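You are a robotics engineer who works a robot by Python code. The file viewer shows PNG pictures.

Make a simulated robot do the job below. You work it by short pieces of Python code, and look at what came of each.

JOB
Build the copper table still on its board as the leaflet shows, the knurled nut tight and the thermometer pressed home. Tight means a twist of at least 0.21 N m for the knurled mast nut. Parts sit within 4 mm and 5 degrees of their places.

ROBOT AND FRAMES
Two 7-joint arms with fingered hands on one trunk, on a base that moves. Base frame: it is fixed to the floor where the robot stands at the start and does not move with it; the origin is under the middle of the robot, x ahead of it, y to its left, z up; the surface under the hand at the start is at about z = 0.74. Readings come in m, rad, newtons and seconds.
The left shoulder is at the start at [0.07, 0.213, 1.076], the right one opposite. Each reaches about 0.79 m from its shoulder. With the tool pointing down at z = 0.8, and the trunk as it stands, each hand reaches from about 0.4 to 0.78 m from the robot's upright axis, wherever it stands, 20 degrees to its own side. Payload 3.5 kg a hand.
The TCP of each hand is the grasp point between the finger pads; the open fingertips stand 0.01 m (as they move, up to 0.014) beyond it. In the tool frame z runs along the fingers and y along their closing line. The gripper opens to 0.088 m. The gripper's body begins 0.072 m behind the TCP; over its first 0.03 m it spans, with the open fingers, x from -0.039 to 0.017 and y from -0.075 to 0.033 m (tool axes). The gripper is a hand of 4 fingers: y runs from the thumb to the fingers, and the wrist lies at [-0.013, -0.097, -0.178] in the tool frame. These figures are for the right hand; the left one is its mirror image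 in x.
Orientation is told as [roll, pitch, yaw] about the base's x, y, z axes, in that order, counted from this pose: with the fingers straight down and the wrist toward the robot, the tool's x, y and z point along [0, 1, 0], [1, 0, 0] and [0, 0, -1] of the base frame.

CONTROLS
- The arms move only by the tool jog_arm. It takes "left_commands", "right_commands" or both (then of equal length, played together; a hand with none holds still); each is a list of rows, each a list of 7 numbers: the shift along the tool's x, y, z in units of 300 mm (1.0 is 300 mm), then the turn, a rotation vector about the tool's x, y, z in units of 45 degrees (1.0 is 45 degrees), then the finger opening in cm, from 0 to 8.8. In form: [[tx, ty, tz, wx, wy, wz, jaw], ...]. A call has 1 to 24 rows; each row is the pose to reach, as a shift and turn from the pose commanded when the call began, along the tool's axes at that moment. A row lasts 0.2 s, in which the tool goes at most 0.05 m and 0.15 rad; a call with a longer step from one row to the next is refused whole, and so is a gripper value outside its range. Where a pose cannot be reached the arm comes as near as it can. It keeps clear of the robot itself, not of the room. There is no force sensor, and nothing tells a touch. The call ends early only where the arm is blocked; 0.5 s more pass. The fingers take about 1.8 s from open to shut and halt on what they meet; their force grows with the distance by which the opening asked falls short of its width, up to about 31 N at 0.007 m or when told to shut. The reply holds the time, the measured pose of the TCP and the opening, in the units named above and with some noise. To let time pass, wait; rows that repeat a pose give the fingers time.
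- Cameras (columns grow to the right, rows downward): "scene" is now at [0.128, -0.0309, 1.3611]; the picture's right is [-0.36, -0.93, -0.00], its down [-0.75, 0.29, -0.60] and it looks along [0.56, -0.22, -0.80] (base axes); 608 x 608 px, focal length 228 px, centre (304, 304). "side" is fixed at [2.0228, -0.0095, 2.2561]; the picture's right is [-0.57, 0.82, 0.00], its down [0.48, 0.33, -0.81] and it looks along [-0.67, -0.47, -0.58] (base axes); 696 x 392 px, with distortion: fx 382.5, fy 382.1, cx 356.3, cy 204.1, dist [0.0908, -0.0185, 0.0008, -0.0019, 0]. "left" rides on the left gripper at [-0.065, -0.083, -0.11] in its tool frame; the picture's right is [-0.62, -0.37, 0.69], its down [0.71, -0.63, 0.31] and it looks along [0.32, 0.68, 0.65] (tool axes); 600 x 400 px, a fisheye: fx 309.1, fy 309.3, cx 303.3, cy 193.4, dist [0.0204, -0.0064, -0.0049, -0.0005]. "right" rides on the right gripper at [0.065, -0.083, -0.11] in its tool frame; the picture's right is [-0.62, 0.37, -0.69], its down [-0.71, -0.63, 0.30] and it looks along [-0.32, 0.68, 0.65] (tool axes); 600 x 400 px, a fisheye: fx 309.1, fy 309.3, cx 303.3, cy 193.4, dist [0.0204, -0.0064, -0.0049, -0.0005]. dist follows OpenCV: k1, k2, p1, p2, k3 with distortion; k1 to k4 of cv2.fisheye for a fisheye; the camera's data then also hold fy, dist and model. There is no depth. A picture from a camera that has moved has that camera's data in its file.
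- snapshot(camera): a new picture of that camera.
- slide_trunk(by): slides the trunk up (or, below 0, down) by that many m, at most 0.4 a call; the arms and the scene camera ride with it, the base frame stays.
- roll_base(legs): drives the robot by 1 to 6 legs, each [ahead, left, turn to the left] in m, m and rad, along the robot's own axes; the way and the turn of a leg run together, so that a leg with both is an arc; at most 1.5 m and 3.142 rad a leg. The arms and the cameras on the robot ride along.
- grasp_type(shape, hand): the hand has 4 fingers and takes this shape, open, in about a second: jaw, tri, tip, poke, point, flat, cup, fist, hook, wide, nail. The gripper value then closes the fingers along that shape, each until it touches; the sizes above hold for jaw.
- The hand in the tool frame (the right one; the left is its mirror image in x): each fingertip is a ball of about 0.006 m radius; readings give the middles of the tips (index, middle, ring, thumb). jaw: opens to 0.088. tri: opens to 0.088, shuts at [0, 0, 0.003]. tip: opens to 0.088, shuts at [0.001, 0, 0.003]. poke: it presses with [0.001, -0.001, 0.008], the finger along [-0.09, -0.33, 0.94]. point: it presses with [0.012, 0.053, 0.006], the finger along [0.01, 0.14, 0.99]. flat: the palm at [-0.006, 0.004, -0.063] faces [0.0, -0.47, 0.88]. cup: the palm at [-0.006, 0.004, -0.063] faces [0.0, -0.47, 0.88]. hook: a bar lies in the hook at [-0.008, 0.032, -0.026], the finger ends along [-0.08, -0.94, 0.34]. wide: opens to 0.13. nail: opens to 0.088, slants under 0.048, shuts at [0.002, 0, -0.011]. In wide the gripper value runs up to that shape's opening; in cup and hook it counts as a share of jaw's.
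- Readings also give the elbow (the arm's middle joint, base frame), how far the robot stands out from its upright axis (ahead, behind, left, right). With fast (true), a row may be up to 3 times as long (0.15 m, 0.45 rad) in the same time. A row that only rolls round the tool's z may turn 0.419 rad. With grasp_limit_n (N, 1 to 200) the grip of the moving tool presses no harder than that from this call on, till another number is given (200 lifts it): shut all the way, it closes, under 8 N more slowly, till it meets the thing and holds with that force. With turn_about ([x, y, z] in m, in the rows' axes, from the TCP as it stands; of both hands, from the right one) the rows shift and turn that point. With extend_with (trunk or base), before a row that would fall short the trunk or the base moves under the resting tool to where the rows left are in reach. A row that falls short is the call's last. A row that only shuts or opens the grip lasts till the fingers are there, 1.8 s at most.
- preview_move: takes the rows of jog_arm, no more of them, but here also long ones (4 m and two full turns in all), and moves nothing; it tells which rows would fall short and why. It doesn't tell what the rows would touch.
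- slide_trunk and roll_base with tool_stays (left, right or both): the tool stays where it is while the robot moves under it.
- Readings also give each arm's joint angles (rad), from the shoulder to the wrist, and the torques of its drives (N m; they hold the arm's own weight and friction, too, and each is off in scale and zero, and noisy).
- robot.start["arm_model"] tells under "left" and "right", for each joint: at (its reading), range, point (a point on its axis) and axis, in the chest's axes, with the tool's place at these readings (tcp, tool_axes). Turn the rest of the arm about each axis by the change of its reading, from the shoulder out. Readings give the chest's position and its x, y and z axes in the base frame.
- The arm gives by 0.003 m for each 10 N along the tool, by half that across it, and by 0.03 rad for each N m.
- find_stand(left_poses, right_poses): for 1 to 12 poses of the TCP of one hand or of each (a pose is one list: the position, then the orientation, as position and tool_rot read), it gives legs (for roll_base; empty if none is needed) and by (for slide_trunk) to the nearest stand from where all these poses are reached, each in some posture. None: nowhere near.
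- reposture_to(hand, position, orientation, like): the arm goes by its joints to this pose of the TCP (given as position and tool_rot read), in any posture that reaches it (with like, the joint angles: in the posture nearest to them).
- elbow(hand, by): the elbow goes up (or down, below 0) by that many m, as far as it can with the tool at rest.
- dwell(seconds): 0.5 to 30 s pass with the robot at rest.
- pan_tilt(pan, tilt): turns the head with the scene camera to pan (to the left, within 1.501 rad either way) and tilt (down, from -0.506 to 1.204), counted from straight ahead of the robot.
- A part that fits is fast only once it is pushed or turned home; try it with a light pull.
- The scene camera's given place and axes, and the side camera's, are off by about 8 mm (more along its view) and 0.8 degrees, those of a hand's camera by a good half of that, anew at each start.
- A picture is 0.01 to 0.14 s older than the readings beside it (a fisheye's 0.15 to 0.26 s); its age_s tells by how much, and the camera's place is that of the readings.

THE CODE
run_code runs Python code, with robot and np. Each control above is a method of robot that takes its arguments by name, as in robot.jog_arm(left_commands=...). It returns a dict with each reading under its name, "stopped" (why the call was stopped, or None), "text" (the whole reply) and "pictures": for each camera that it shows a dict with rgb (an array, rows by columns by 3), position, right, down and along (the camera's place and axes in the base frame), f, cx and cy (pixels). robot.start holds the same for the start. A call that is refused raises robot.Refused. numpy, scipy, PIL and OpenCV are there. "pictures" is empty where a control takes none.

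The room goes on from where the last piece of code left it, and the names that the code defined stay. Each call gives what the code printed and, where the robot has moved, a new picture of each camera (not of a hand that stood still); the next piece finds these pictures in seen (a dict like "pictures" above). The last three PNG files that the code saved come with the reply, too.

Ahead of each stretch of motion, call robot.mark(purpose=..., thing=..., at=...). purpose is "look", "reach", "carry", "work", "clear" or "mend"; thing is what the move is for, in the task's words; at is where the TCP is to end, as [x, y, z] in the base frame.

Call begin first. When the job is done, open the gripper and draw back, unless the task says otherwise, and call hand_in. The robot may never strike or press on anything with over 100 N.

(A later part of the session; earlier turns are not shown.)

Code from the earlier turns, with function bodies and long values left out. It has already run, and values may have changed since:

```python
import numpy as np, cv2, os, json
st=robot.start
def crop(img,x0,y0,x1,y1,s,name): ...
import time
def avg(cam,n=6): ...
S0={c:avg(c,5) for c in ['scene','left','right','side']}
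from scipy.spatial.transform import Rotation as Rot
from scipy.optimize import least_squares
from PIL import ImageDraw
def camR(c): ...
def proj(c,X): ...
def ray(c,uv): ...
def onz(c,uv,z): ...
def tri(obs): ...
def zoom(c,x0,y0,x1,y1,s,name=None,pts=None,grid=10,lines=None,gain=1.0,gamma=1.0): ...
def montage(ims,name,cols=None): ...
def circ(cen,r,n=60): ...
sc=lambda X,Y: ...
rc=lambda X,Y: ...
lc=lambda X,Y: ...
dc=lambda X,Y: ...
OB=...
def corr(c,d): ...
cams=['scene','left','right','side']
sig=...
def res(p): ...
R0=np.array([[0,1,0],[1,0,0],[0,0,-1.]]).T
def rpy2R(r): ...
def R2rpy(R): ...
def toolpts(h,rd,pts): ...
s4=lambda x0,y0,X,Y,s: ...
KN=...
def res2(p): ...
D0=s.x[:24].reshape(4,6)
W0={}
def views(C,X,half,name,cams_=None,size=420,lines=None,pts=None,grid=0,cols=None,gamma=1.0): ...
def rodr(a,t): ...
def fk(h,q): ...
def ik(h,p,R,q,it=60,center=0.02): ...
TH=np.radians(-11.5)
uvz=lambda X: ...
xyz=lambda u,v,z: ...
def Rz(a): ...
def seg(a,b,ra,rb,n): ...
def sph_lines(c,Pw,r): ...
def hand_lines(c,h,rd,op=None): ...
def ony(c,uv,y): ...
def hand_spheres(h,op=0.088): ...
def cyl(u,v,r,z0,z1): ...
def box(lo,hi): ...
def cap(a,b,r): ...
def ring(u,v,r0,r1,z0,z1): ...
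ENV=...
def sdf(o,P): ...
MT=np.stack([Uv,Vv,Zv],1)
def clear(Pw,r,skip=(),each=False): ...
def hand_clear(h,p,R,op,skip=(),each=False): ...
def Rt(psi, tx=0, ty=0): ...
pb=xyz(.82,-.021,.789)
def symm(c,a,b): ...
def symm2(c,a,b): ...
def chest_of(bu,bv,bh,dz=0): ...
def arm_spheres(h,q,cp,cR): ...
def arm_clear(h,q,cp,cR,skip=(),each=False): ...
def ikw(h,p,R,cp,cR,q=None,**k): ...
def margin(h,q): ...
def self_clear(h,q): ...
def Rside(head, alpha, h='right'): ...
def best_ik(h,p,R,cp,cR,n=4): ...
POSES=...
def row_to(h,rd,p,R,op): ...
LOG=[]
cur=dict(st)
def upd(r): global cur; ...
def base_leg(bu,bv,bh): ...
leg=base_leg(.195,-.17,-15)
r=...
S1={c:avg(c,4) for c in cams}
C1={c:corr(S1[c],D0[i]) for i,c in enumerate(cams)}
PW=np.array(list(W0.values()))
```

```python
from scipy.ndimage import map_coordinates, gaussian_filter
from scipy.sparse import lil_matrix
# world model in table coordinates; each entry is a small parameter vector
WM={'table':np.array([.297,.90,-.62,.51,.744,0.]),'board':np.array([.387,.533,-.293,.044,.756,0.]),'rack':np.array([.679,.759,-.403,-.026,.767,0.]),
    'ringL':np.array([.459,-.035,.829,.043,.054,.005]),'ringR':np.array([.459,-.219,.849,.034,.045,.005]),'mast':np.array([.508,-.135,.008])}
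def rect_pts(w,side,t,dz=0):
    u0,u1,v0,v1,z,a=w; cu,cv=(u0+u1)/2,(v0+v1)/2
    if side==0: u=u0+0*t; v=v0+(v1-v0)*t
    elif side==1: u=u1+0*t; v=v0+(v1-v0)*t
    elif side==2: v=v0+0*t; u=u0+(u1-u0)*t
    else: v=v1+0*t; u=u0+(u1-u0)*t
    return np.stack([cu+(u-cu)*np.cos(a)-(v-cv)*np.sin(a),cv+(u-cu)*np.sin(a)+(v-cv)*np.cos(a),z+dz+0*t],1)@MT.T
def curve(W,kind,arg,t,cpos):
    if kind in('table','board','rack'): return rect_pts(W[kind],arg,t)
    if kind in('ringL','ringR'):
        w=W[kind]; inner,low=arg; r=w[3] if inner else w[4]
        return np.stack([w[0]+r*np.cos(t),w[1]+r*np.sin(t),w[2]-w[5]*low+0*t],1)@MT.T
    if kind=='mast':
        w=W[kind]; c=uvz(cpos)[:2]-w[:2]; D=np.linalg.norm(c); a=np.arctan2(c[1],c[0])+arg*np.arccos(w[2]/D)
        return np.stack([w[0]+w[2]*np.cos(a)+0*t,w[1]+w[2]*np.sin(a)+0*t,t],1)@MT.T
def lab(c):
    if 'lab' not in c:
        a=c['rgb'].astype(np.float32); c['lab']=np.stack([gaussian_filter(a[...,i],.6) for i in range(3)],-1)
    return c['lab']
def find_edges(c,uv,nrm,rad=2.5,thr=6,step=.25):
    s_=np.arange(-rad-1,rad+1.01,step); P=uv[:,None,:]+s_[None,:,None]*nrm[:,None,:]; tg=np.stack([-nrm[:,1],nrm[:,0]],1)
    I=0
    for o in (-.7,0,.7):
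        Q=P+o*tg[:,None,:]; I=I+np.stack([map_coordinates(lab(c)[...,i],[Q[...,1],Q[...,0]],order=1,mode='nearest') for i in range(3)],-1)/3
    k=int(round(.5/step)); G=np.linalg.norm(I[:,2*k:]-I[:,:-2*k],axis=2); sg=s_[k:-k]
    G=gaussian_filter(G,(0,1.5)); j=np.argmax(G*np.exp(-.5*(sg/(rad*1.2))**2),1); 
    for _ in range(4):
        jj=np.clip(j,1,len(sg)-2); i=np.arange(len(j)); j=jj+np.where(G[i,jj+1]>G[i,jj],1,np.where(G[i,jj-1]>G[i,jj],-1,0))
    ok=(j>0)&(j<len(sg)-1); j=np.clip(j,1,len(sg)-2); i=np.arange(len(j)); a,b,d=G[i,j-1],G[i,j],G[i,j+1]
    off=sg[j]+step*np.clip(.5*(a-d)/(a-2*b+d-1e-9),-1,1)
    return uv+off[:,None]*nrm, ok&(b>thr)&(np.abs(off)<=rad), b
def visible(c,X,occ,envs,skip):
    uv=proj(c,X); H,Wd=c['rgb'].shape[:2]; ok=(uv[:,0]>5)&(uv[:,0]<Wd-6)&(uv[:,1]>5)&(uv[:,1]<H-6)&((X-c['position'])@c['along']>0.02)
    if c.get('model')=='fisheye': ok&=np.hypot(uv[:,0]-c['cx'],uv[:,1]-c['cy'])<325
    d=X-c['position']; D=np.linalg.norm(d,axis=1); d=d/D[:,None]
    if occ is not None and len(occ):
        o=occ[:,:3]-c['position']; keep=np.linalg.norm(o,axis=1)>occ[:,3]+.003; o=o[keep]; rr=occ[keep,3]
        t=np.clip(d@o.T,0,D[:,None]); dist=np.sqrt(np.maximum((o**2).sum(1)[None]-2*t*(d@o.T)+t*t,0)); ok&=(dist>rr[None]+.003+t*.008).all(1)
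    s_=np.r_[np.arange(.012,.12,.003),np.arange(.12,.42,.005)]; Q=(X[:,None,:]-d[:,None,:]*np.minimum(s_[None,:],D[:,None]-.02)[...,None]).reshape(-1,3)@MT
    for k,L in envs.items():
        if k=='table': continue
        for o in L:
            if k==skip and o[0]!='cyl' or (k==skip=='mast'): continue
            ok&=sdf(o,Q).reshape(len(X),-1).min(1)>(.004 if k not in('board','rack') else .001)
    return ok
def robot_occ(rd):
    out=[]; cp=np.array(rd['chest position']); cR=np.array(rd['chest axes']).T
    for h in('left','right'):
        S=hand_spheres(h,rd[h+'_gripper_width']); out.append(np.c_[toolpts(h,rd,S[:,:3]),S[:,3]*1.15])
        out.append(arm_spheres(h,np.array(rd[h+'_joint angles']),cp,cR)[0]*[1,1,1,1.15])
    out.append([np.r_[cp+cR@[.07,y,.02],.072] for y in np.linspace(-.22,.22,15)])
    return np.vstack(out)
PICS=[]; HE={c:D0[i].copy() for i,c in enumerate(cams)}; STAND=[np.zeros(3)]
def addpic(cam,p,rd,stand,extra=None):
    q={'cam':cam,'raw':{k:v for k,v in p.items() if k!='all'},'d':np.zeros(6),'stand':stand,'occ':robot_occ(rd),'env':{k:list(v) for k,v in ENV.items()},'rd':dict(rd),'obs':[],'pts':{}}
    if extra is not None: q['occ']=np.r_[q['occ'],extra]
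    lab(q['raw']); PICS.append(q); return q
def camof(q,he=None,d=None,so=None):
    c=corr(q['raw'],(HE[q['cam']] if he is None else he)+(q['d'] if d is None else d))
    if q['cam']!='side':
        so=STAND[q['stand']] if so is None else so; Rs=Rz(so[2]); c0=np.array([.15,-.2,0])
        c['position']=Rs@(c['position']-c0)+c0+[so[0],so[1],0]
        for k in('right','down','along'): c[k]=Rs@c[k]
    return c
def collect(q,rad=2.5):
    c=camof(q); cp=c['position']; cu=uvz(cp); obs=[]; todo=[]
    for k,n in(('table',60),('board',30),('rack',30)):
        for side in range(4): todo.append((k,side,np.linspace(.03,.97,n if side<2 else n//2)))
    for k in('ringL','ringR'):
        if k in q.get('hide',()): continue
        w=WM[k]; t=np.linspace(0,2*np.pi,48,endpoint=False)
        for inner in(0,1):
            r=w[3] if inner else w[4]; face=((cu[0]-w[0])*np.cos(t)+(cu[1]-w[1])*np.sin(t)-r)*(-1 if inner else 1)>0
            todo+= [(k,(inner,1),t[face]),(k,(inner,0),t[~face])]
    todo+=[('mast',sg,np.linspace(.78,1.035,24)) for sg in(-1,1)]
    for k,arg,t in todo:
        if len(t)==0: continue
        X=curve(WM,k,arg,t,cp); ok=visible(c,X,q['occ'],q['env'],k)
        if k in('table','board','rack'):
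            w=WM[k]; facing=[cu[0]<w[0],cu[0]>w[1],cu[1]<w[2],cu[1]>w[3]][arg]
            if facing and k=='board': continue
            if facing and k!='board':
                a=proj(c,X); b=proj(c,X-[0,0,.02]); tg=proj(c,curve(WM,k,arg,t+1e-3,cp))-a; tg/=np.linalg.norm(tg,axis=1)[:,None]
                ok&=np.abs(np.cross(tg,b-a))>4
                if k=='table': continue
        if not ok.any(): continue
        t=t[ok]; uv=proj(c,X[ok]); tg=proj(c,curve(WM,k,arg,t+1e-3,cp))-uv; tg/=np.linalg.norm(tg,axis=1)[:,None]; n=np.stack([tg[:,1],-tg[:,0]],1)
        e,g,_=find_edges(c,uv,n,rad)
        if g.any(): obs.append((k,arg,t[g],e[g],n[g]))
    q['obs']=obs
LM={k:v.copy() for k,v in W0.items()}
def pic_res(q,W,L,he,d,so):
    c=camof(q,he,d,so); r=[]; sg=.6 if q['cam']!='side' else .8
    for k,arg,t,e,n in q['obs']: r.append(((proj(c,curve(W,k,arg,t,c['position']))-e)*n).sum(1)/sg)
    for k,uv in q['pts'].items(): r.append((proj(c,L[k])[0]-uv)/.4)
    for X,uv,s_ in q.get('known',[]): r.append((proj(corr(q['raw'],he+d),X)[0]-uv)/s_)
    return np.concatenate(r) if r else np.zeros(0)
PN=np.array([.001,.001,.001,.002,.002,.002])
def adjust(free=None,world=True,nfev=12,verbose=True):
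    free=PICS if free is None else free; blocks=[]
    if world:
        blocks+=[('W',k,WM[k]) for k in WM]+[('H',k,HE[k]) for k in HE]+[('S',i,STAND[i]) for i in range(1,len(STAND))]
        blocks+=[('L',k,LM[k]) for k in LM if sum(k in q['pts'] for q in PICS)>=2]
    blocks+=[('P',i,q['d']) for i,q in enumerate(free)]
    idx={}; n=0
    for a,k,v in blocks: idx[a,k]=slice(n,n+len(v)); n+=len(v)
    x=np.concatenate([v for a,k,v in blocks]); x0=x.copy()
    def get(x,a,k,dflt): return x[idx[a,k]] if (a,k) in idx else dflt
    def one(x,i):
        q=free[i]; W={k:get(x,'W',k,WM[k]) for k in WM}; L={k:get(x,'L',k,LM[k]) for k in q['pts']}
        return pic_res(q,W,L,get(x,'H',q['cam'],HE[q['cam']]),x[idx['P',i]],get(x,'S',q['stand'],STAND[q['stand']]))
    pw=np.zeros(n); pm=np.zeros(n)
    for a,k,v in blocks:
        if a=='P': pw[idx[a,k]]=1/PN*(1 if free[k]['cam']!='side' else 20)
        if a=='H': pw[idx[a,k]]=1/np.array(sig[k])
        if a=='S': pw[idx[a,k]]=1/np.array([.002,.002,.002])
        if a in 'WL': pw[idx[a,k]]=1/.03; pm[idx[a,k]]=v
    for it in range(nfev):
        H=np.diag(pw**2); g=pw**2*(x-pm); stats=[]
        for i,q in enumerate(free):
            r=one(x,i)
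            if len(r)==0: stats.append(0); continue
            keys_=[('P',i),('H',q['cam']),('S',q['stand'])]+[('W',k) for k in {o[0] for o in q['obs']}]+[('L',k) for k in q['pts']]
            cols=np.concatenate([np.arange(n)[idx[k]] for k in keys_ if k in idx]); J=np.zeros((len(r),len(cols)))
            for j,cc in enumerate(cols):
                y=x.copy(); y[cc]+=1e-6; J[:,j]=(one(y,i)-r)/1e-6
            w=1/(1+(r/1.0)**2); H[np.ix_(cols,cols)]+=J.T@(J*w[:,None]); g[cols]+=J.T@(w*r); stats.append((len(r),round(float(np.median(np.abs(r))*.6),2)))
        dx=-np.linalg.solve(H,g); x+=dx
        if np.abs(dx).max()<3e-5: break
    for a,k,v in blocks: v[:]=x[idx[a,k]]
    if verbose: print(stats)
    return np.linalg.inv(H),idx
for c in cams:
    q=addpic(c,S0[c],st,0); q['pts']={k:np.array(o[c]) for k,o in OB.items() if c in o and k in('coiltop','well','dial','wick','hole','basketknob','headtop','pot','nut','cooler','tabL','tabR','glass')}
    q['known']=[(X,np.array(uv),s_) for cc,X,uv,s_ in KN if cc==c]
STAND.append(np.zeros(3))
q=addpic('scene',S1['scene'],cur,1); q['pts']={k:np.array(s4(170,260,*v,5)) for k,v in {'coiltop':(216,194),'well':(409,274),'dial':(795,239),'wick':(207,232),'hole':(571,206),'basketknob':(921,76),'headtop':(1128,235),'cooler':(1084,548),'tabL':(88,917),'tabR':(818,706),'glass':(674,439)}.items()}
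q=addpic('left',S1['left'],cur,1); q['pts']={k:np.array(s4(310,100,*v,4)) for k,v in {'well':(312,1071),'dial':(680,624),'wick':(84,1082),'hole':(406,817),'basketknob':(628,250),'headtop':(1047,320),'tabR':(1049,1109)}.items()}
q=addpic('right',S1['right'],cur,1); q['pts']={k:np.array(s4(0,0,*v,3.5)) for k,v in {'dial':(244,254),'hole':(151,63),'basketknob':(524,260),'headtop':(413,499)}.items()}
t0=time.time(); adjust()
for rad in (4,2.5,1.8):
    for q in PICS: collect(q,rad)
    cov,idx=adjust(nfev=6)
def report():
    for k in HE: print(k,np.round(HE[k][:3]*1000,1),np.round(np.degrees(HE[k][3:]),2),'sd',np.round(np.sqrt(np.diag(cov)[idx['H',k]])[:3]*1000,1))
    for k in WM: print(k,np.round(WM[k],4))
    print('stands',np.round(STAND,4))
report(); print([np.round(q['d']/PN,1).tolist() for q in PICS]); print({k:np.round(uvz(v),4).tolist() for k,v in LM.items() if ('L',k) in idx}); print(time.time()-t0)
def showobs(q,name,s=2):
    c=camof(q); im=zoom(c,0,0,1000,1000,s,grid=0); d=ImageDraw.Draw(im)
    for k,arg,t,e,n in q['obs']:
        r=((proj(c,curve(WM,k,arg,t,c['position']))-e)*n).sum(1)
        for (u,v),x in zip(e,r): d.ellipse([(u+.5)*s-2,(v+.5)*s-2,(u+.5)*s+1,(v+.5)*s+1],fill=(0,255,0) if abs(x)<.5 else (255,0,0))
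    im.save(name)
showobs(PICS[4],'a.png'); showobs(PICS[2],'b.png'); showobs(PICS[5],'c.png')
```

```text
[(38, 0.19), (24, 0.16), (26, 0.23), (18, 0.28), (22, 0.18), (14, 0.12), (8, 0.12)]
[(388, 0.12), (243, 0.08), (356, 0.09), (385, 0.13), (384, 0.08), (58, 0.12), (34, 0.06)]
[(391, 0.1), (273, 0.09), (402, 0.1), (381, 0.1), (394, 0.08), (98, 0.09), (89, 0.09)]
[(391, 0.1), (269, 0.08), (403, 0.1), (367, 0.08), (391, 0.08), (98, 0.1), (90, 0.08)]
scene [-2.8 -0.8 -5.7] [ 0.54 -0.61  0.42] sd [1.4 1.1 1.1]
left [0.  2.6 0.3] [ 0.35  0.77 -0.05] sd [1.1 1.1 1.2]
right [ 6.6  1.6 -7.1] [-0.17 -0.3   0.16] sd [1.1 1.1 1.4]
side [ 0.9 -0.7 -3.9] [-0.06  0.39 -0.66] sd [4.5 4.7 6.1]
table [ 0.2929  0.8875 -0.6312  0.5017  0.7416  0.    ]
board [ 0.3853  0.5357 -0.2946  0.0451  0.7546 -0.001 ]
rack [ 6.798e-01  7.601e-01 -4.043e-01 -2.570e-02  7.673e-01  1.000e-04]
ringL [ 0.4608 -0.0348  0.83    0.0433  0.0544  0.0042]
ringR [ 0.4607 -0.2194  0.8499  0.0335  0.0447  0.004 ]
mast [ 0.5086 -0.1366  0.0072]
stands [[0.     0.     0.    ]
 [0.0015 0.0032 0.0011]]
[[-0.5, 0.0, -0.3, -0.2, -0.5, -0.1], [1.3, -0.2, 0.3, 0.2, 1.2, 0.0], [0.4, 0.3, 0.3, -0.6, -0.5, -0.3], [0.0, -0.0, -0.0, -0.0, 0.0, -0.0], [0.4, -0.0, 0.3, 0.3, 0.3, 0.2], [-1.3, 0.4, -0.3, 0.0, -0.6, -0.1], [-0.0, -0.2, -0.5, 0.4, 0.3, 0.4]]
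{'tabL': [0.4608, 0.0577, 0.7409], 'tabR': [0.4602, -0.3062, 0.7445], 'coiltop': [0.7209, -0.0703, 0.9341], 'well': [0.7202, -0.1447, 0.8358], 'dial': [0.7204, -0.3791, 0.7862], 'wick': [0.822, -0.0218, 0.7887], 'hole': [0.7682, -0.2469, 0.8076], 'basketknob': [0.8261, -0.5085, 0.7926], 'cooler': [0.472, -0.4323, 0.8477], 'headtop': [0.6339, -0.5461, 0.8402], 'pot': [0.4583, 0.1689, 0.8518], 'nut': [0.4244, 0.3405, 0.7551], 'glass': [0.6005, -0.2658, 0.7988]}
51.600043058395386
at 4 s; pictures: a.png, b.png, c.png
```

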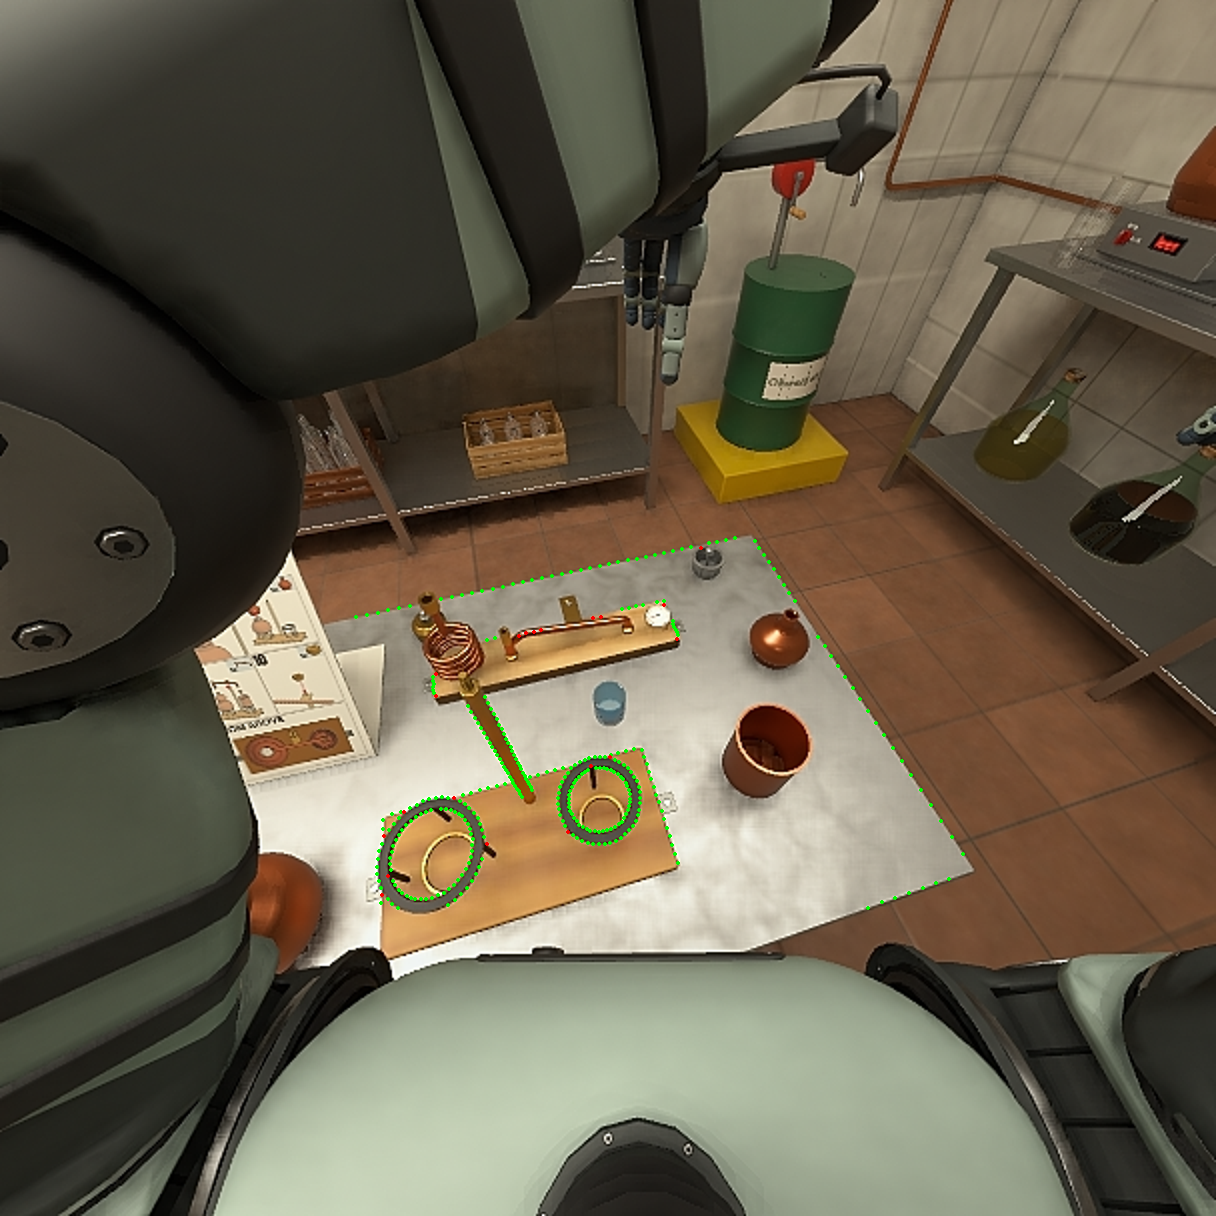

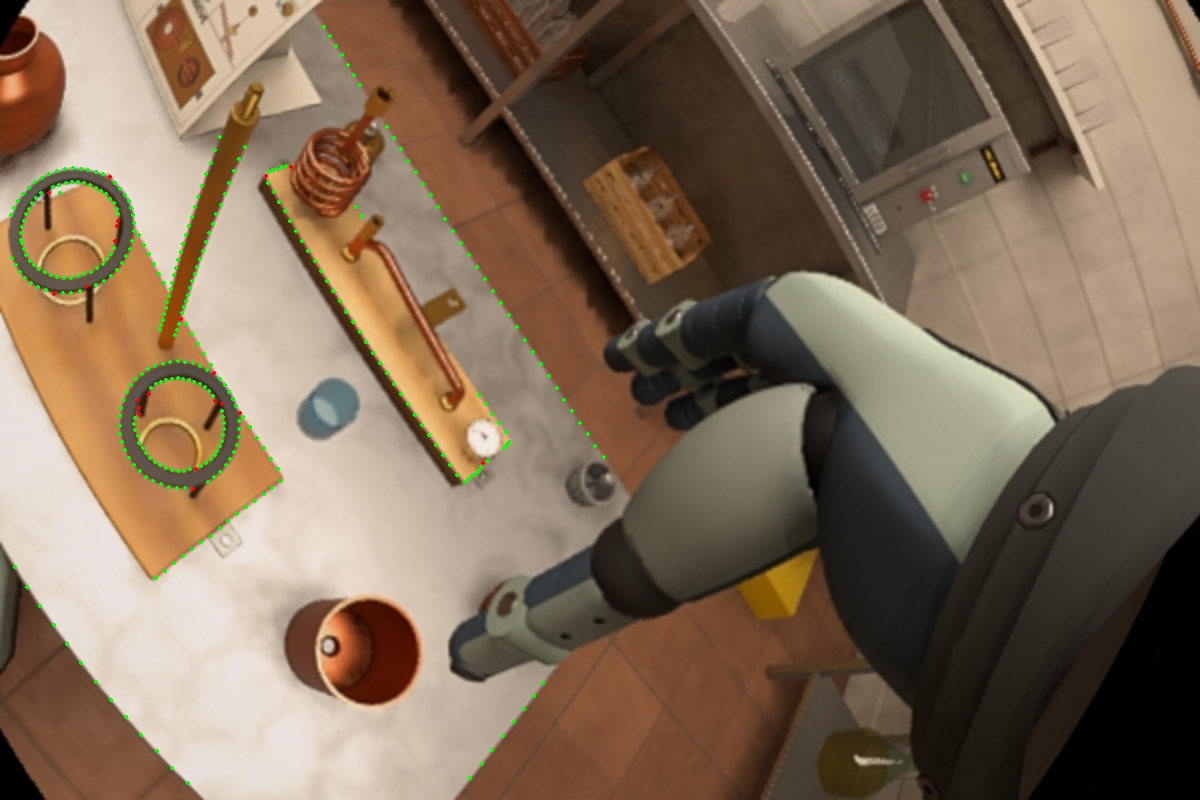

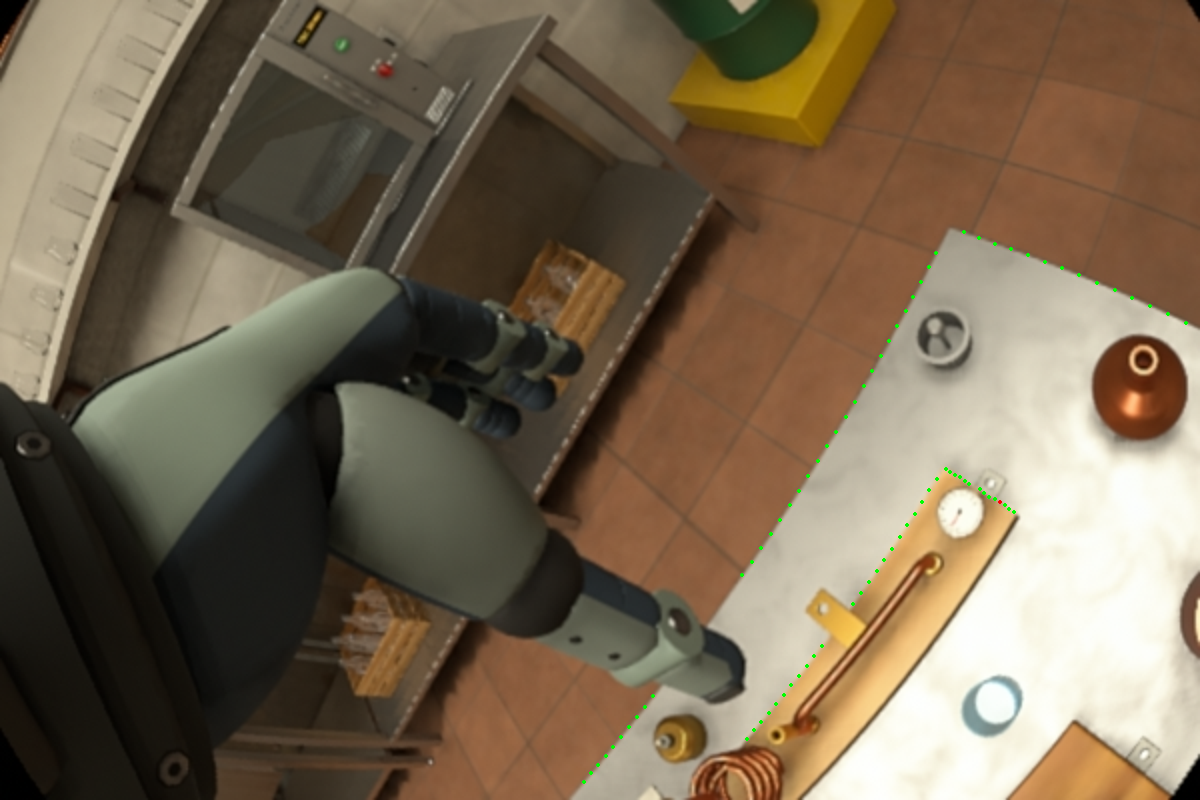

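```python
from scipy.spatial.transform import Slerp
from scipy.ndimage import gaussian_filter1d
ZT=.742; ZB=.7546
def mount(h):
    Ps=[];Rs=[]
    for q in PICS:
        if q['cam']==h:
            R=rpy2R(q['rd'][h+'_tool_rot']); Ps.append(R.T@(q['raw']['position']-q['rd'][h+'_position'])); Rs.append(R.T@camR(q['raw']))
    return np.array(Ps),Rot.from_matrix(Rs)
for h in('left','right'):
    a,b=mount(h); print(h,np.round(a,4),np.round(b.as_rotvec(),4))
MP={'left':np.array([-.065,-.083,-.11]),'right':np.array([.065,-.083,-.11])}
MR={h:mount(h)[1].mean().as_matrix() for h in MP}
def tool_of(q):
    h=q['cam']; c=camof(q,he=np.zeros(6)); R=camR(c)@MR[h].T; return c['position']-R@MP[h],R
CMD={}; OP={'left':.088,'right':.088}
CMD['left']=tool_of(PICS[5]); CMD['right']=tool_of(PICS[6])
def dense(p0,R0_,o0,wps,blend=.35):
    P=[p0]+[np.array(w[0],float) for w in wps]; Rs=[R0_]+[w[1] for w in wps]; O=[o0]+[w[2] for w in wps]
    pp=[p0];qq=[Rot.from_matrix(R0_).as_quat()];oo=[o0];cc=[0.]
    for i in range(1,len(P)):
        sp=wps[i-1][3] if len(wps[i-1])>3 else 1.
        ang=Rot.from_matrix(Rs[i-1].T@Rs[i]).magnitude(); L=max(np.linalg.norm(P[i]-P[i-1])/.047/sp,ang/.14/max(sp,.6),abs(O[i]-O[i-1])/.011,1e-3)
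        n=max(2,int(np.ceil(L*20))); t=np.linspace(0,1,n+1)[1:]; Q=Slerp([0,1],Rot.from_matrix([Rs[i-1],Rs[i]]))(t).as_quat()
        for k in range(n):
            pp.append(P[i-1]+(P[i]-P[i-1])*t[k]); qq.append(Q[k]*np.sign(Q[k]@qq[-1])); oo.append(O[i-1]+(O[i]-O[i-1])*t[k]); cc.append(cc[-1]+L/n)
    A=np.c_[pp,qq,oo]; m=int(blend*20*4)+1
    if blend>0 and len(wps)>1:
        m=min(m,len(A)-1); B=np.r_[2*A[0]-A[m:0:-1],A,2*A[-1]-A[-2:-m-2:-1]]; A=gaussian_filter1d(B,blend*20,axis=0,mode='nearest')[m:-m]
    return A,np.array(cc)
def sample(A,cc,N):
    L=cc[-1]; a=min(max(N-L,.5),N/2)   # ramps of a rows
    v=L/(N-a); t=np.arange(1,N+1.); s_=np.where(t<a,v*t*t/(2*a),np.where(t>N-a,L-v*(N-t)**2/(2*a),v*(t-a/2)))
    B=np.stack([np.interp(s_,cc,A[:,i]) for i in range(8)],1); B[-1]=A[-1]
    return [(b[:3],Rot.from_quat(b[3:7]).as_matrix(),float(b[7])) for b in B]
HELD={'left':None,'right':None}
def check_path(h,poses,skip=(),op=None,verbose=True):
    cp=np.array(cur['chest position']); cR=np.array(cur['chest axes']).T; q=np.array(cur[h+'_joint angles']); hc=(9,);ac=(9,);oc=(9,);me=0;mm=9
    for i,(p,R,o) in enumerate(poses):
        q,e=ikw(h,p,R,cp,cR,q,it=25,center=.01); me=max(me,e); mm=min(mm,margin(h,q))
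        hc=min(hc,hand_clear(h,p,R,op or max(o,0),skip)+(i,)); ac=min(ac,arm_clear(h,q,cp,cR,skip)+(i,))
        if HELD[h] is not None: S=HELD[h]; oc=min(oc,clear(p+S[:,:3]@R.T,S[:,3],skip)+(i,))
    f=lambda x:(round(float(x[0]),3),)+tuple(x[1:])
    if verbose: print(h,len(poses),'rows; hand',f(hc),'arm',f(ac),'held',f(oc),'ikerr %.4f margin %.2f'%(me,mm),np.round(q,2))
def move(left=None,right=None,go=False,skip=(),blend=.35,ramp=2,op=None,check=True,hold=0,N=None,**kw):
    W={h:w for h,w in(('left',left),('right',right)) if w}; D={h:dense(*CMD[h],OP[h],w,blend) for h,w in W.items()}
    N=N or max(int(np.ceil(d[1][-1]+min(ramp,d[1][-1]))) for d in D.values()); PO={h:sample(*D[h],N) for h in D}
    for h in PO: PO[h]+= [PO[h][-1]]*hold
    N+=hold
    if check:
        for h in PO: check_path(h,PO[h],skip,op)
    chunks=[range(i,min(i+24,N)) for i in range(0,N,24)]
    for ch in chunks:
        rows={}
        for h in PO:
            p0,Ra=CMD[h]; rows[h+'_commands']=[[float(x) for x in np.r_[Ra.T@(PO[h][i][0]-p0)/.3,Rot.from_matrix(Ra.T@PO[h][i][1]).as_rotvec()/(np.pi/4),np.clip(PO[h][i][2]*100,0,kw.get('maxop',8.8))]] for i in ch]
        if not go:
            print('preview:',robot.preview_move(**rows)['text'].split('\n')[0][:600])
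            if len(chunks)>1: print('MORE THAN 24 ROWS:',N)
            return PO
        r=upd(robot.jog_arm(**rows,**{k:v for k,v in kw.items() if k!='maxop'}))
        for h in PO:
            p,R,o=PO[h][ch[-1]]; CMD[h]=(p,R); OP[h]=o
            dp=np.array(r[h+'_position'])-p; dr=Rot.from_matrix(rpy2R(r[h+'_tool_rot'])@R.T).as_rotvec()
            print(h,'at',np.round(uvz(p),4),'read-cmd mm',np.round(uvz(dp)*1000,1),'mrad',np.round(dr@MT*1000),'w',r[h+'_gripper_width'],'t',r['t'])
        extra=[l for l in r['text'].split('\n') if ':' not in l or l.split(':')[0] not in st]
        if extra: print('NOTE',extra)
        if r.get('stopped') or any(np.linalg.norm(np.array(r[h+'_position'])-CMD[h][0])>.015 for h in PO):
            print('!! fell short or stopped'); print(r['text']); break
    return r
def mark(purpose,thing,at): robot.mark(purpose=purpose,thing=thing,at=[round(float(x),4) for x in at])
for h in CMD: print(h,np.round(uvz(CMD[h][0]),4),np.round(R2rpy(CMD[h][1]),4))
RB=Rt(55,0,15); RK=Rt(0)
wl=[(xyz(.80,-.10,1.03),Rt(42,0,11),.055),(xyz(.822,-.022,.93),RB,.04),(xyz(.822,-.022,.84),RB,.036,.6)]
wr=[(xyz(.76,-.53,.95),Rt(-3),.05),(xyz(.826,-.5085,.84),RK,.04,.7)]
PO=move(wl,wr)
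check_path('left',[(xyz(.822,-.022,z),RB,.036) for z in np.linspace(.84,.785,5)],skip=['burner'])
```

```text
left [[-0.0636 -0.0834 -0.1098]
 [-0.0663 -0.0845 -0.1085]] [[-0.7842 -0.7629 -2.242 ]
 [-0.7812 -0.7634 -2.241 ]]
right [[ 0.0663 -0.0848 -0.1092]
 [ 0.065  -0.0828 -0.1109]] [[-0.7848  0.7616  2.2433]
 [-0.783   0.7622  2.2419]]
left [ 0.6821 -0.3378  1.2074] [ 0.004   0.0033 -0.4615]
right [ 0.4507 -0.6688  1.177 ] [ 0.0028  0.0028 -0.464 ]
left 16 rows; hand (0.046, 'coil', 15) arm (0.052, 'mast', 15) held (9.0,) ikerr 0.0000 margin 0.14 [ 2.   -0.06  0.18  1.16  1.08 -0.58  0.52]
right 16 rows; hand (0.055, 'basket', 15) arm (0.161, 'head', 15) held (9.0,) ikerr 0.0000 margin 0.02 [ 1.95 -0.14 -0.34  1.01 -0.46 -0.24  0.14]
preview: every row is in reach
left 5 rows; hand (0.031, 'table', 4) arm (0.036, 'mast', 4) held (9.0,) ikerr 0.0000 margin 0.30 [ 1.85 -0.04  0.24  1.06  1.1  -0.49  0.53]
at 4 s; pictures: scene, side
```

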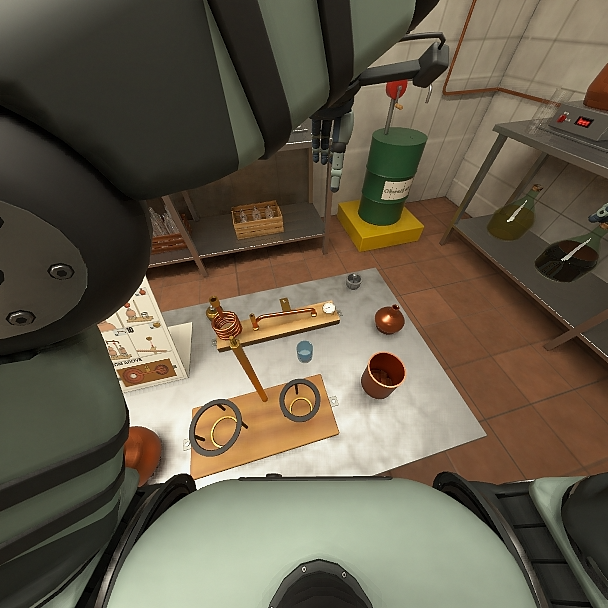

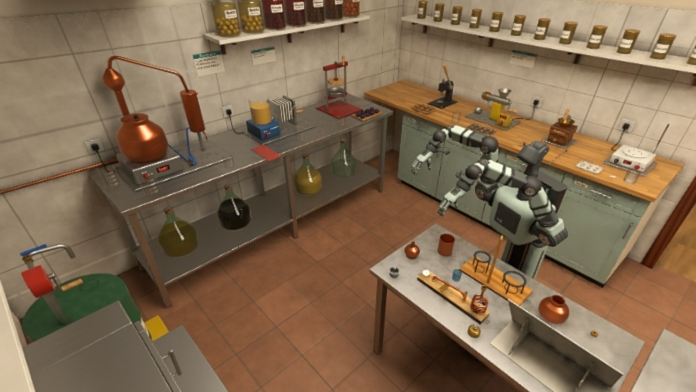

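```python
def manifold(h,p,R,cp=None,cR=None,q0=None):
    cp=np.array(cur['chest position']) if cp is None else cp; cR=np.array(cur['chest axes']).T if cR is None else cR
    q0,e=ikw(h,p,R,cp,cR,q0); out=[q0]
    for sgn in(1,-1):
        q=q0.copy(); prev=None
        for k in range(25):
            t,Rt_,Ps,As=fk(h,q); nv=np.linalg.svd(np.r_[np.cross(As,t-Ps).T,As.T])[2][-1]
            nv=nv*np.sign(nv[2])*sgn if prev is None else nv*np.sign(nv@prev); prev=nv
            q2,e=ikw(h,p,R,cp,cR,q+.2*nv,it=10,center=0)
            if e>.001 or np.linalg.norm(q2-q)<.05: break
            q=q2; out=out+[q] if sgn>0 else [q]+out
    return out,cp,cR
for z in(.88,.84,.785):
    M,cp,cR=manifold('left',xyz(.822,-.022,z),RB)
    print(z,[(round(float(q[2]),1),round(float(arm_clear('left',q,cp,cR)[0]),3)) for q in M])
wl=[(xyz(.80,-.10,1.03),Rt(42,0,11),.055),(xyz(.822,-.022,.94),RB,.04),(xyz(.822,-.022,.88),RB,.036,.6)]
mark('reach','burner (left hand) and basket (right hand)',xyz(.822,-.022,.785))
r=move(wl,wr,go=True); print(r['text'])
```

```text
0.88 [(-0.4, 0.048), (-0.4, 0.05), (-0.3, 0.054), (-0.2, 0.057), (-0.1, 0.059), (-0.0, 0.061), (0.1, 0.063), (0.1, 0.065), (0.2, 0.066), (0.4, 0.067), (0.5, 0.068), (0.5, 0.068)]
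0.84 [(-0.5, 0.03), (-0.4, 0.034), (-0.3, 0.038), (-0.2, 0.041), (-0.1, 0.044), (-0.0, 0.047), (0.1, 0.05), (0.2, 0.052), (0.3, 0.055), (0.4, 0.057), (0.5, 0.059), (0.6, 0.06)]
0.785 [(-0.5, 0.004), (-0.5, 0.005), (-0.4, 0.01), (-0.3, 0.015), (-0.2, 0.019), (-0.1, 0.023), (0.0, 0.027), (0.1, 0.031), (0.2, 0.035), (0.3, 0.039), (0.4, 0.043), (0.5, 0.047), (0.7, 0.047)]
left 15 rows; hand (0.057, 'coil', 14) arm (0.065, 'mast', 14) held (9.0,) ikerr 0.0000 margin 0.14 [ 2.08 -0.07  0.17  1.17  1.1  -0.64  0.47]
right 15 rows; hand (0.055, 'basket', 14) arm (0.161, 'head', 14) held (9.0,) ikerr 0.0000 margin 0.02 [ 1.95 -0.15 -0.35  1.01 -0.46 -0.24  0.15]
left at [ 0.822 -0.022  0.88 ] read-cmd mm [-1.5 -1.7 -2. ] mrad [-2. -2. -5.] w 0.0377 t 7.7
right at [ 0.826  -0.5085  0.84  ] read-cmd mm [-3.6 -2.3  0.6] mrad [-1.  2. -5.] w 0.0395 t 7.7
NOTE ["left joints allow a turn about the tool's z of: [2.618, -0.349]", "right joints allow a turn about the tool's z of: [1.396, -0.524]"]
t: 7.7
left_position: [0.7993, -0.1868, 0.878]
left_tool_rot: [0.259, 0.0, 0.754]
left_gripper_width: 0.0377
left_shape: jaw
left_fingertips: [[-0.0049, 0.0238, 0.0031], [0.0093, 0.024, 0.0033], [0.0219, 0.025, -0.0006], [-0.0004, -0.0233, 0.0021]]
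left_joint angles: [2.093, -0.052, 0.223, 1.194, 1.143, -0.602, 0.459]
left_joint torques: [16.0, -0.34, -0.52, -5.07, 0.74, 0.06, 0.11]
left_elbow: [0.5459, -0.1847, 1.1959]
right_position: [0.7041, -0.6645, 0.8406]
right_tool_rot: [-0.001, 0.002, -0.206]
right_gripper_width: 0.0395
right_shape: jaw
right_fingertips: [[0.0051, 0.0254, 0.004], [-0.0087, 0.0267, 0.0026], [-0.0232, 0.0265, 0.0003], [-0.0005, -0.0256, 0.0025]]
right_joint angles: [1.957, -0.182, -0.438, 1.035, -0.538, -0.192, 0.215]
right_joint torques: [18.96, 0.87, -2.0, -4.69, 0.08, 0.31, 0.1]
right_elbow: [0.3947, -0.5156, 1.1597]
left joints allow a turn about the tool's z of: [2.618, -0.349]
right joints allow a turn about the tool's z of: [1.396, -0.524]
trunk travel left (down, up): [-0.64, 0.2]
robot x, y, heading: [0.1578, -0.1989, -0.466]
stands out: [0.752, 0.265, 0.356, 0.275]
chest position: [0.1612, -0.206, 1.0751]
chest axes: [[0.8943, -0.4475, -0.0042], [0.4475, 0.8943, -0.0001], [0.0038, -0.0018, 1.0]]
head pan, tilt: [-0.002, 0.925]
at 8 s; pictures: scene, right, left, side
```

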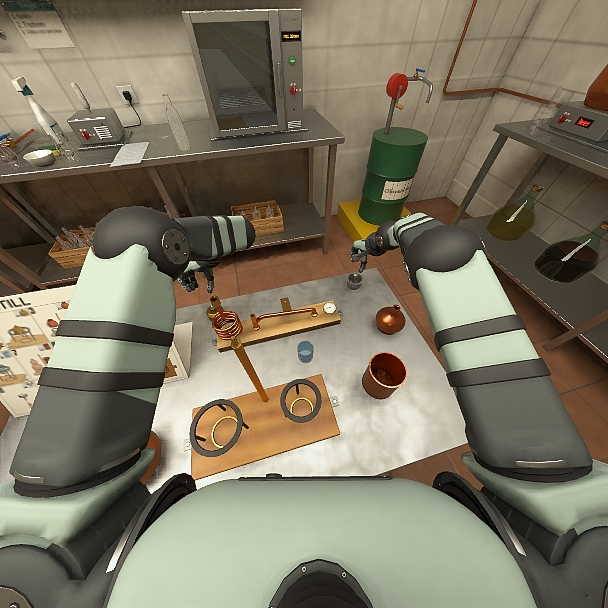

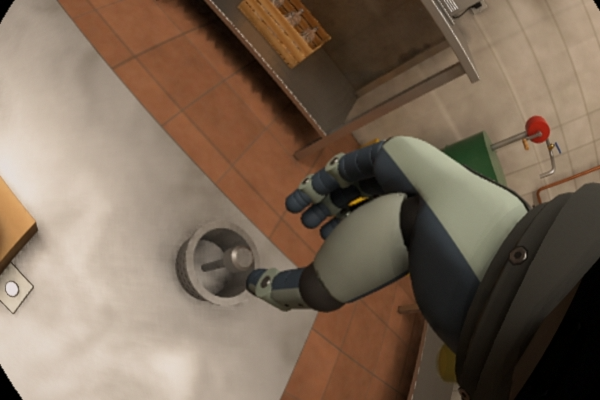

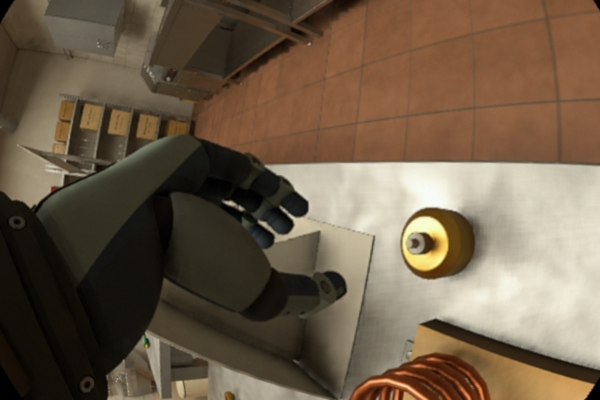

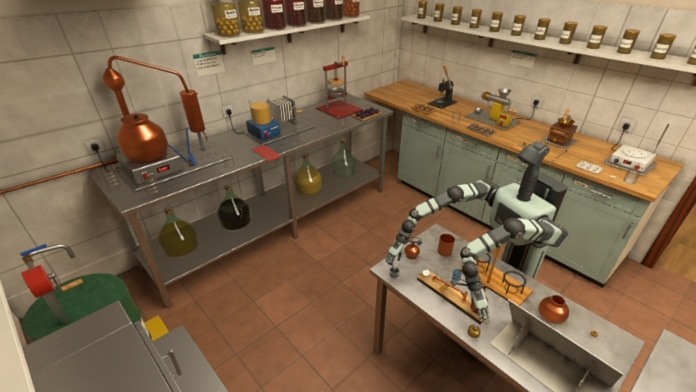

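```python
def grab(cs=('left','right','scene'),n=4,extra=None,loc=True,rads=(5,2.5,1.8),pts=None):
    out={}
    for c in cs:
        q=addpic(c,avg(c,n),cur,len(STAND)-1,extra); out[c]=q
    if loc:
        for rad in rads:
            for q in out.values(): collect(q,rad)
            adjust(list(out.values()),world=False,nfev=5,verbose=rad==rads[-1])
        print({c:np.round(q['d']/PN,1).tolist() for c,q in out.items()})
    return out
G=grab()
cl=camof(G['left']); cr=camof(G['right'])
i1=zoom(cl,385,195,490,295,7,pts=proj(cl,LM['wick'])); i2=zoom(cr,165,210,275,315,7,pts=proj(cr,LM['basketknob']))
montage([i1,i2],'a.png'); showobs(G['left'],'b.png'); showobs(G['right'],'c.png')
```

```text
[(36, 0.08), (29, 0.12), (343, 0.08)]
{'left': [-0.2, 1.6, -0.6, -0.8, 0.9, -0.2], 'right': [-0.3, 2.4, 0.8, -0.4, -0.3, 0.0], 'scene': [0.2, -0.1, 0.2, 0.3, 0.5, 0.1]}
at 8 s; pictures: a.png, b.png, c.png
```

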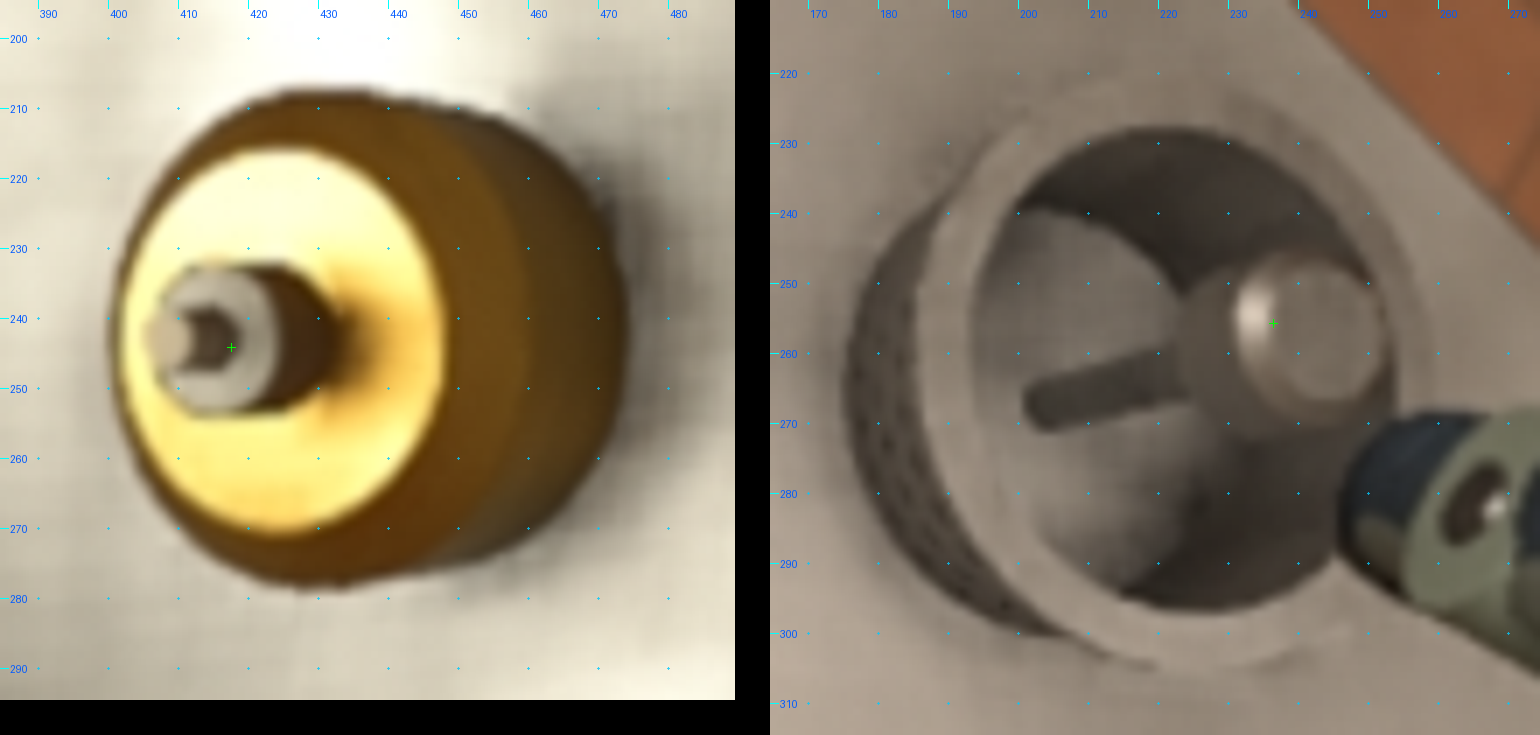

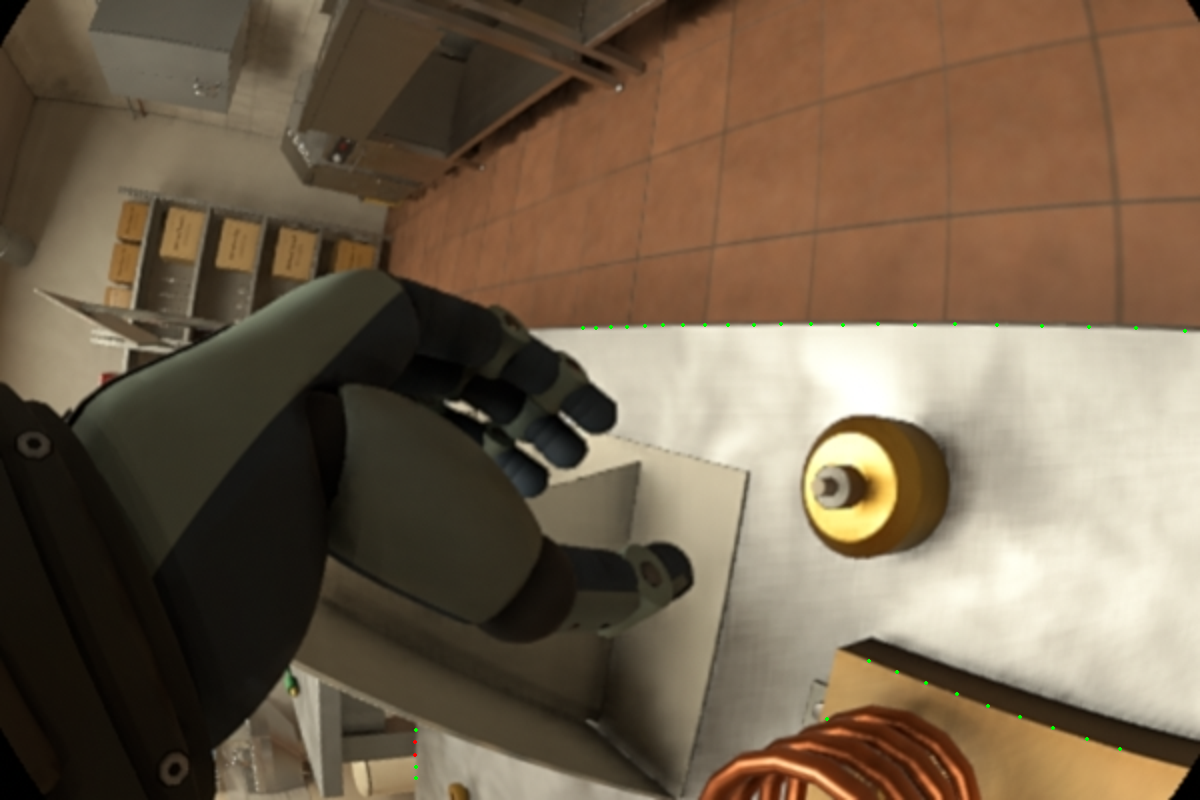

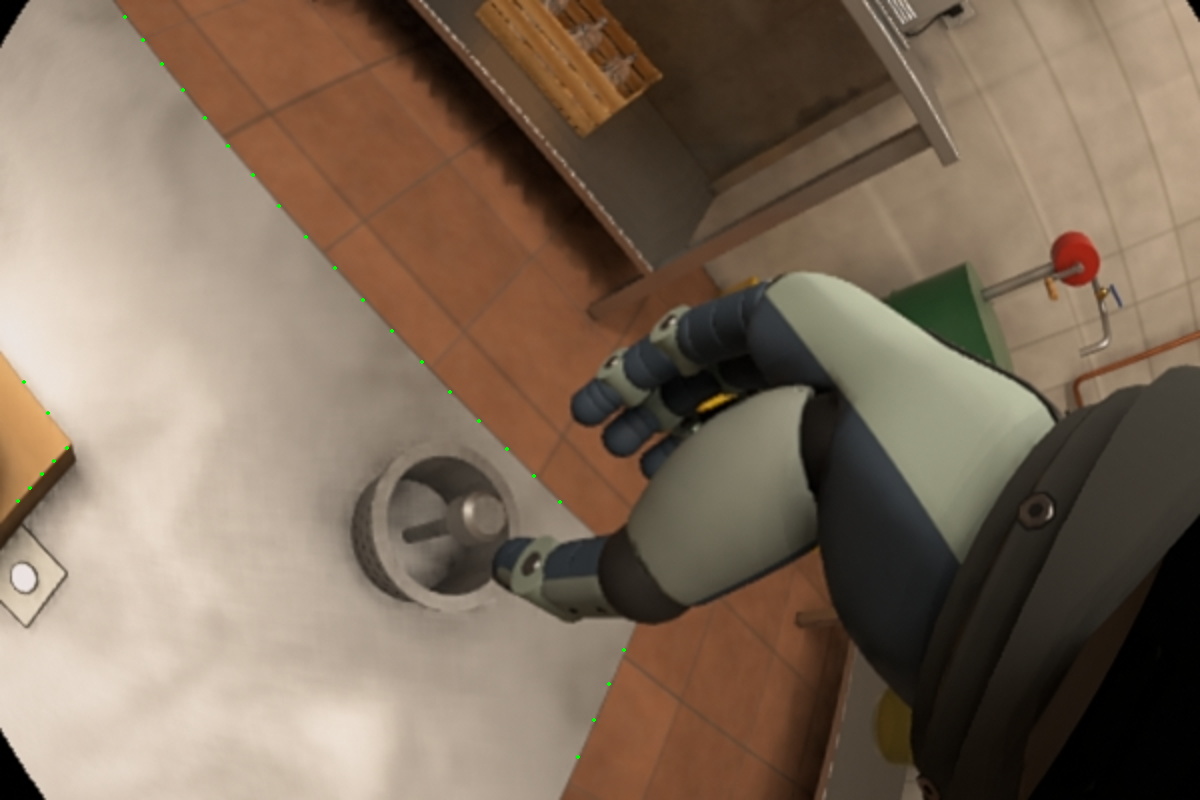

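```python
PN=np.array([.0014,.0014,.0014,.002,.002,.002])
def circ_res(c,cen,r,uv,axis=None):
    t=np.linspace(0,2*np.pi,121)
    if axis is None: a,b=np.array([1,0,0.]),np.array([0,1,0.])
    else:
        a=np.cross(axis,[0,1,0.]); a/=np.linalg.norm(a); b=np.cross(axis,a)
    P=proj(c,cen+r*(np.outer(np.cos(t),a)+np.outer(np.sin(t),b))); A=P[:-1]; B=P[1:]-A; cc=proj(c,cen)[0]
    D=uv[:,None]-A[None]; s_=np.clip((D*B).sum(2)/(B*B).sum(1),0,1); E=D-s_[...,None]*B; j=np.linalg.norm(E,axis=2).argmin(1); e=E[np.arange(len(uv)),j]
    return np.linalg.norm(e,axis=1)*np.sign((e*(uv-cc)).sum(1))
def fit_rev(c0,circles,obs,fixz={},fixr={},same_r=[]):
    # circles: name->(r,z); obs: list of (cam,name,uv points)
    names=list(circles); x0=np.r_[c0[:2],np.array([circles[n] for n in names]).ravel()]
    def f(x):
        r=[]
        for c,n,uv in obs:
            i=2+2*names.index(n); cen=np.r_[x[:2],x[i+1]]; uv=np.atleast_2d(np.array(uv,float))
            r+=list(circ_res(c,cen,x[i],uv)) if circles[n][0]>0 else list(proj(c,cen)[0]-uv[0])
        for n,z in fixz.items(): r.append((x[3+2*names.index(n)]-z)*1e4)
        for n,z in fixr.items(): r.append((x[2+2*names.index(n)]-z)*1e4)
        for a,b in same_r: r.append((x[2+2*names.index(a)]-x[2+2*names.index(b)])*5e3)
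        return np.r_[r,(x-x0)*5]
    s=least_squares(f,x0,loss='soft_l1',f_scale=.5); x=s.x
    out={n:(x[2+2*i],x[3+2*i]) for i,n in enumerate(names)}
    print('axis uv',np.round(uvz(np.r_[x[:2],0])[:2],4),{n:(round(float(a),4),round(float(b),4)) for n,(a,b) in out.items()},'rms %.2f'%np.sqrt(np.mean(s.fun**2)))
    return x[:2],out
def Z(x0,y0,s,L,ox=0,oy=0): return np.array([s4(x0,y0,a-ox,b-oy,s) for a,b in L])
zb=lambda L:Z(385,195,7,L); zk=lambda L:Z(165,210,7,L,770)
BUc,BU=fit_rev(LM['wick'],{'bot':(.026,ZT),'sh':(.026,.765),'top':(.02,.772),'ct':(.007,.783),'cb':(.007,.772),'wick':(0,.79)},
 [(cl,'bot',zb([(629,335),(612,235),(562,160),(500,118),(610,440),(560,510),(480,557)])),(cl,'sh',zb([(108,335),(125,240),(180,155),(260,102),(330,89),(125,430),(180,515),(260,577),(330,591),(530,335)])),
  (cl,'top',zb([(122,335),(280,148),(445,335),(280,535),(160,215),(400,215),(165,470),(400,462)])),(cl,'ct',zb([(215,266),(278,340),(215,417),(165,295),(165,390)])),(cl,'cb',zb([(340,340),(285,263),(285,412)])),(cl,'wick',zb([(168,340)]))],fixz={'bot':ZT},same_r=[('bot','sh'),('ct','cb')])
BKc,BK=fit_rev(LM['basketknob'],{'bot':(.023,ZT),'ro':(.026,.772),'ri':(.022,.772),'kt':(.005,.797),'km':(.007,.793),'kb':(.007,.785),'stem':(0,.745)},
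 [(cr,'bot',zk([(843,380),(868,275),(920,215),(880,520),(970,612),(1040,636)])),(cr,'ro',zk([(916,350),(947,200),(1030,112),(1160,75),(1300,125),(1400,250),(1200,668),(1080,637),(962,520)])),
  (cr,'ri',zk([(972,350),(1015,205),(1160,127),(1300,182),(1397,350),(1210,611),(1100,587),(1008,490)])),(cr,'kt',zk([(1325,262),(1335,400),(1277,330),(1383,335)])),(cr,'km',zk([(1305,250),(1310,422),(1235,325)])),(cr,'kb',zk([(1175,350),(1225,268),(1240,435)])),(cr,'stem',zk([(1045,405)]))],fixz={'bot':ZT},fixr={'stem':0},same_r=[('km','kb')])
print(uvz(tool_of(G['left'])[0]),uvz(tool_of(G['right'])[0]))
```

```text
axis uv [ 0.822  -0.0174] {'bot': (0.0264, 0.742), 'sh': (0.0264, 0.7677), 'top': (0.0199, 0.7744), 'ct': (0.0077, 0.7855), 'cb': (0.0077, 0.7736), 'wick': (0.0, 0.7934)} rms 0.30
axis uv [ 0.8274 -0.512 ] {'bot': (0.0261, 0.742), 'ro': (0.0299, 0.7713), 'ri': (0.0245, 0.772), 'kt': (0.0061, 0.7967), 'km': (0.0081, 0.7933), 'kb': (0.0081, 0.7823), 'stem': (0.0, 0.7376)} rms 0.19
[ 0.819735   -0.02040722  0.87810729] [ 0.82368527 -0.50724514  0.84098043]
at 8 s; pictures: none, as the robot has not moved
```

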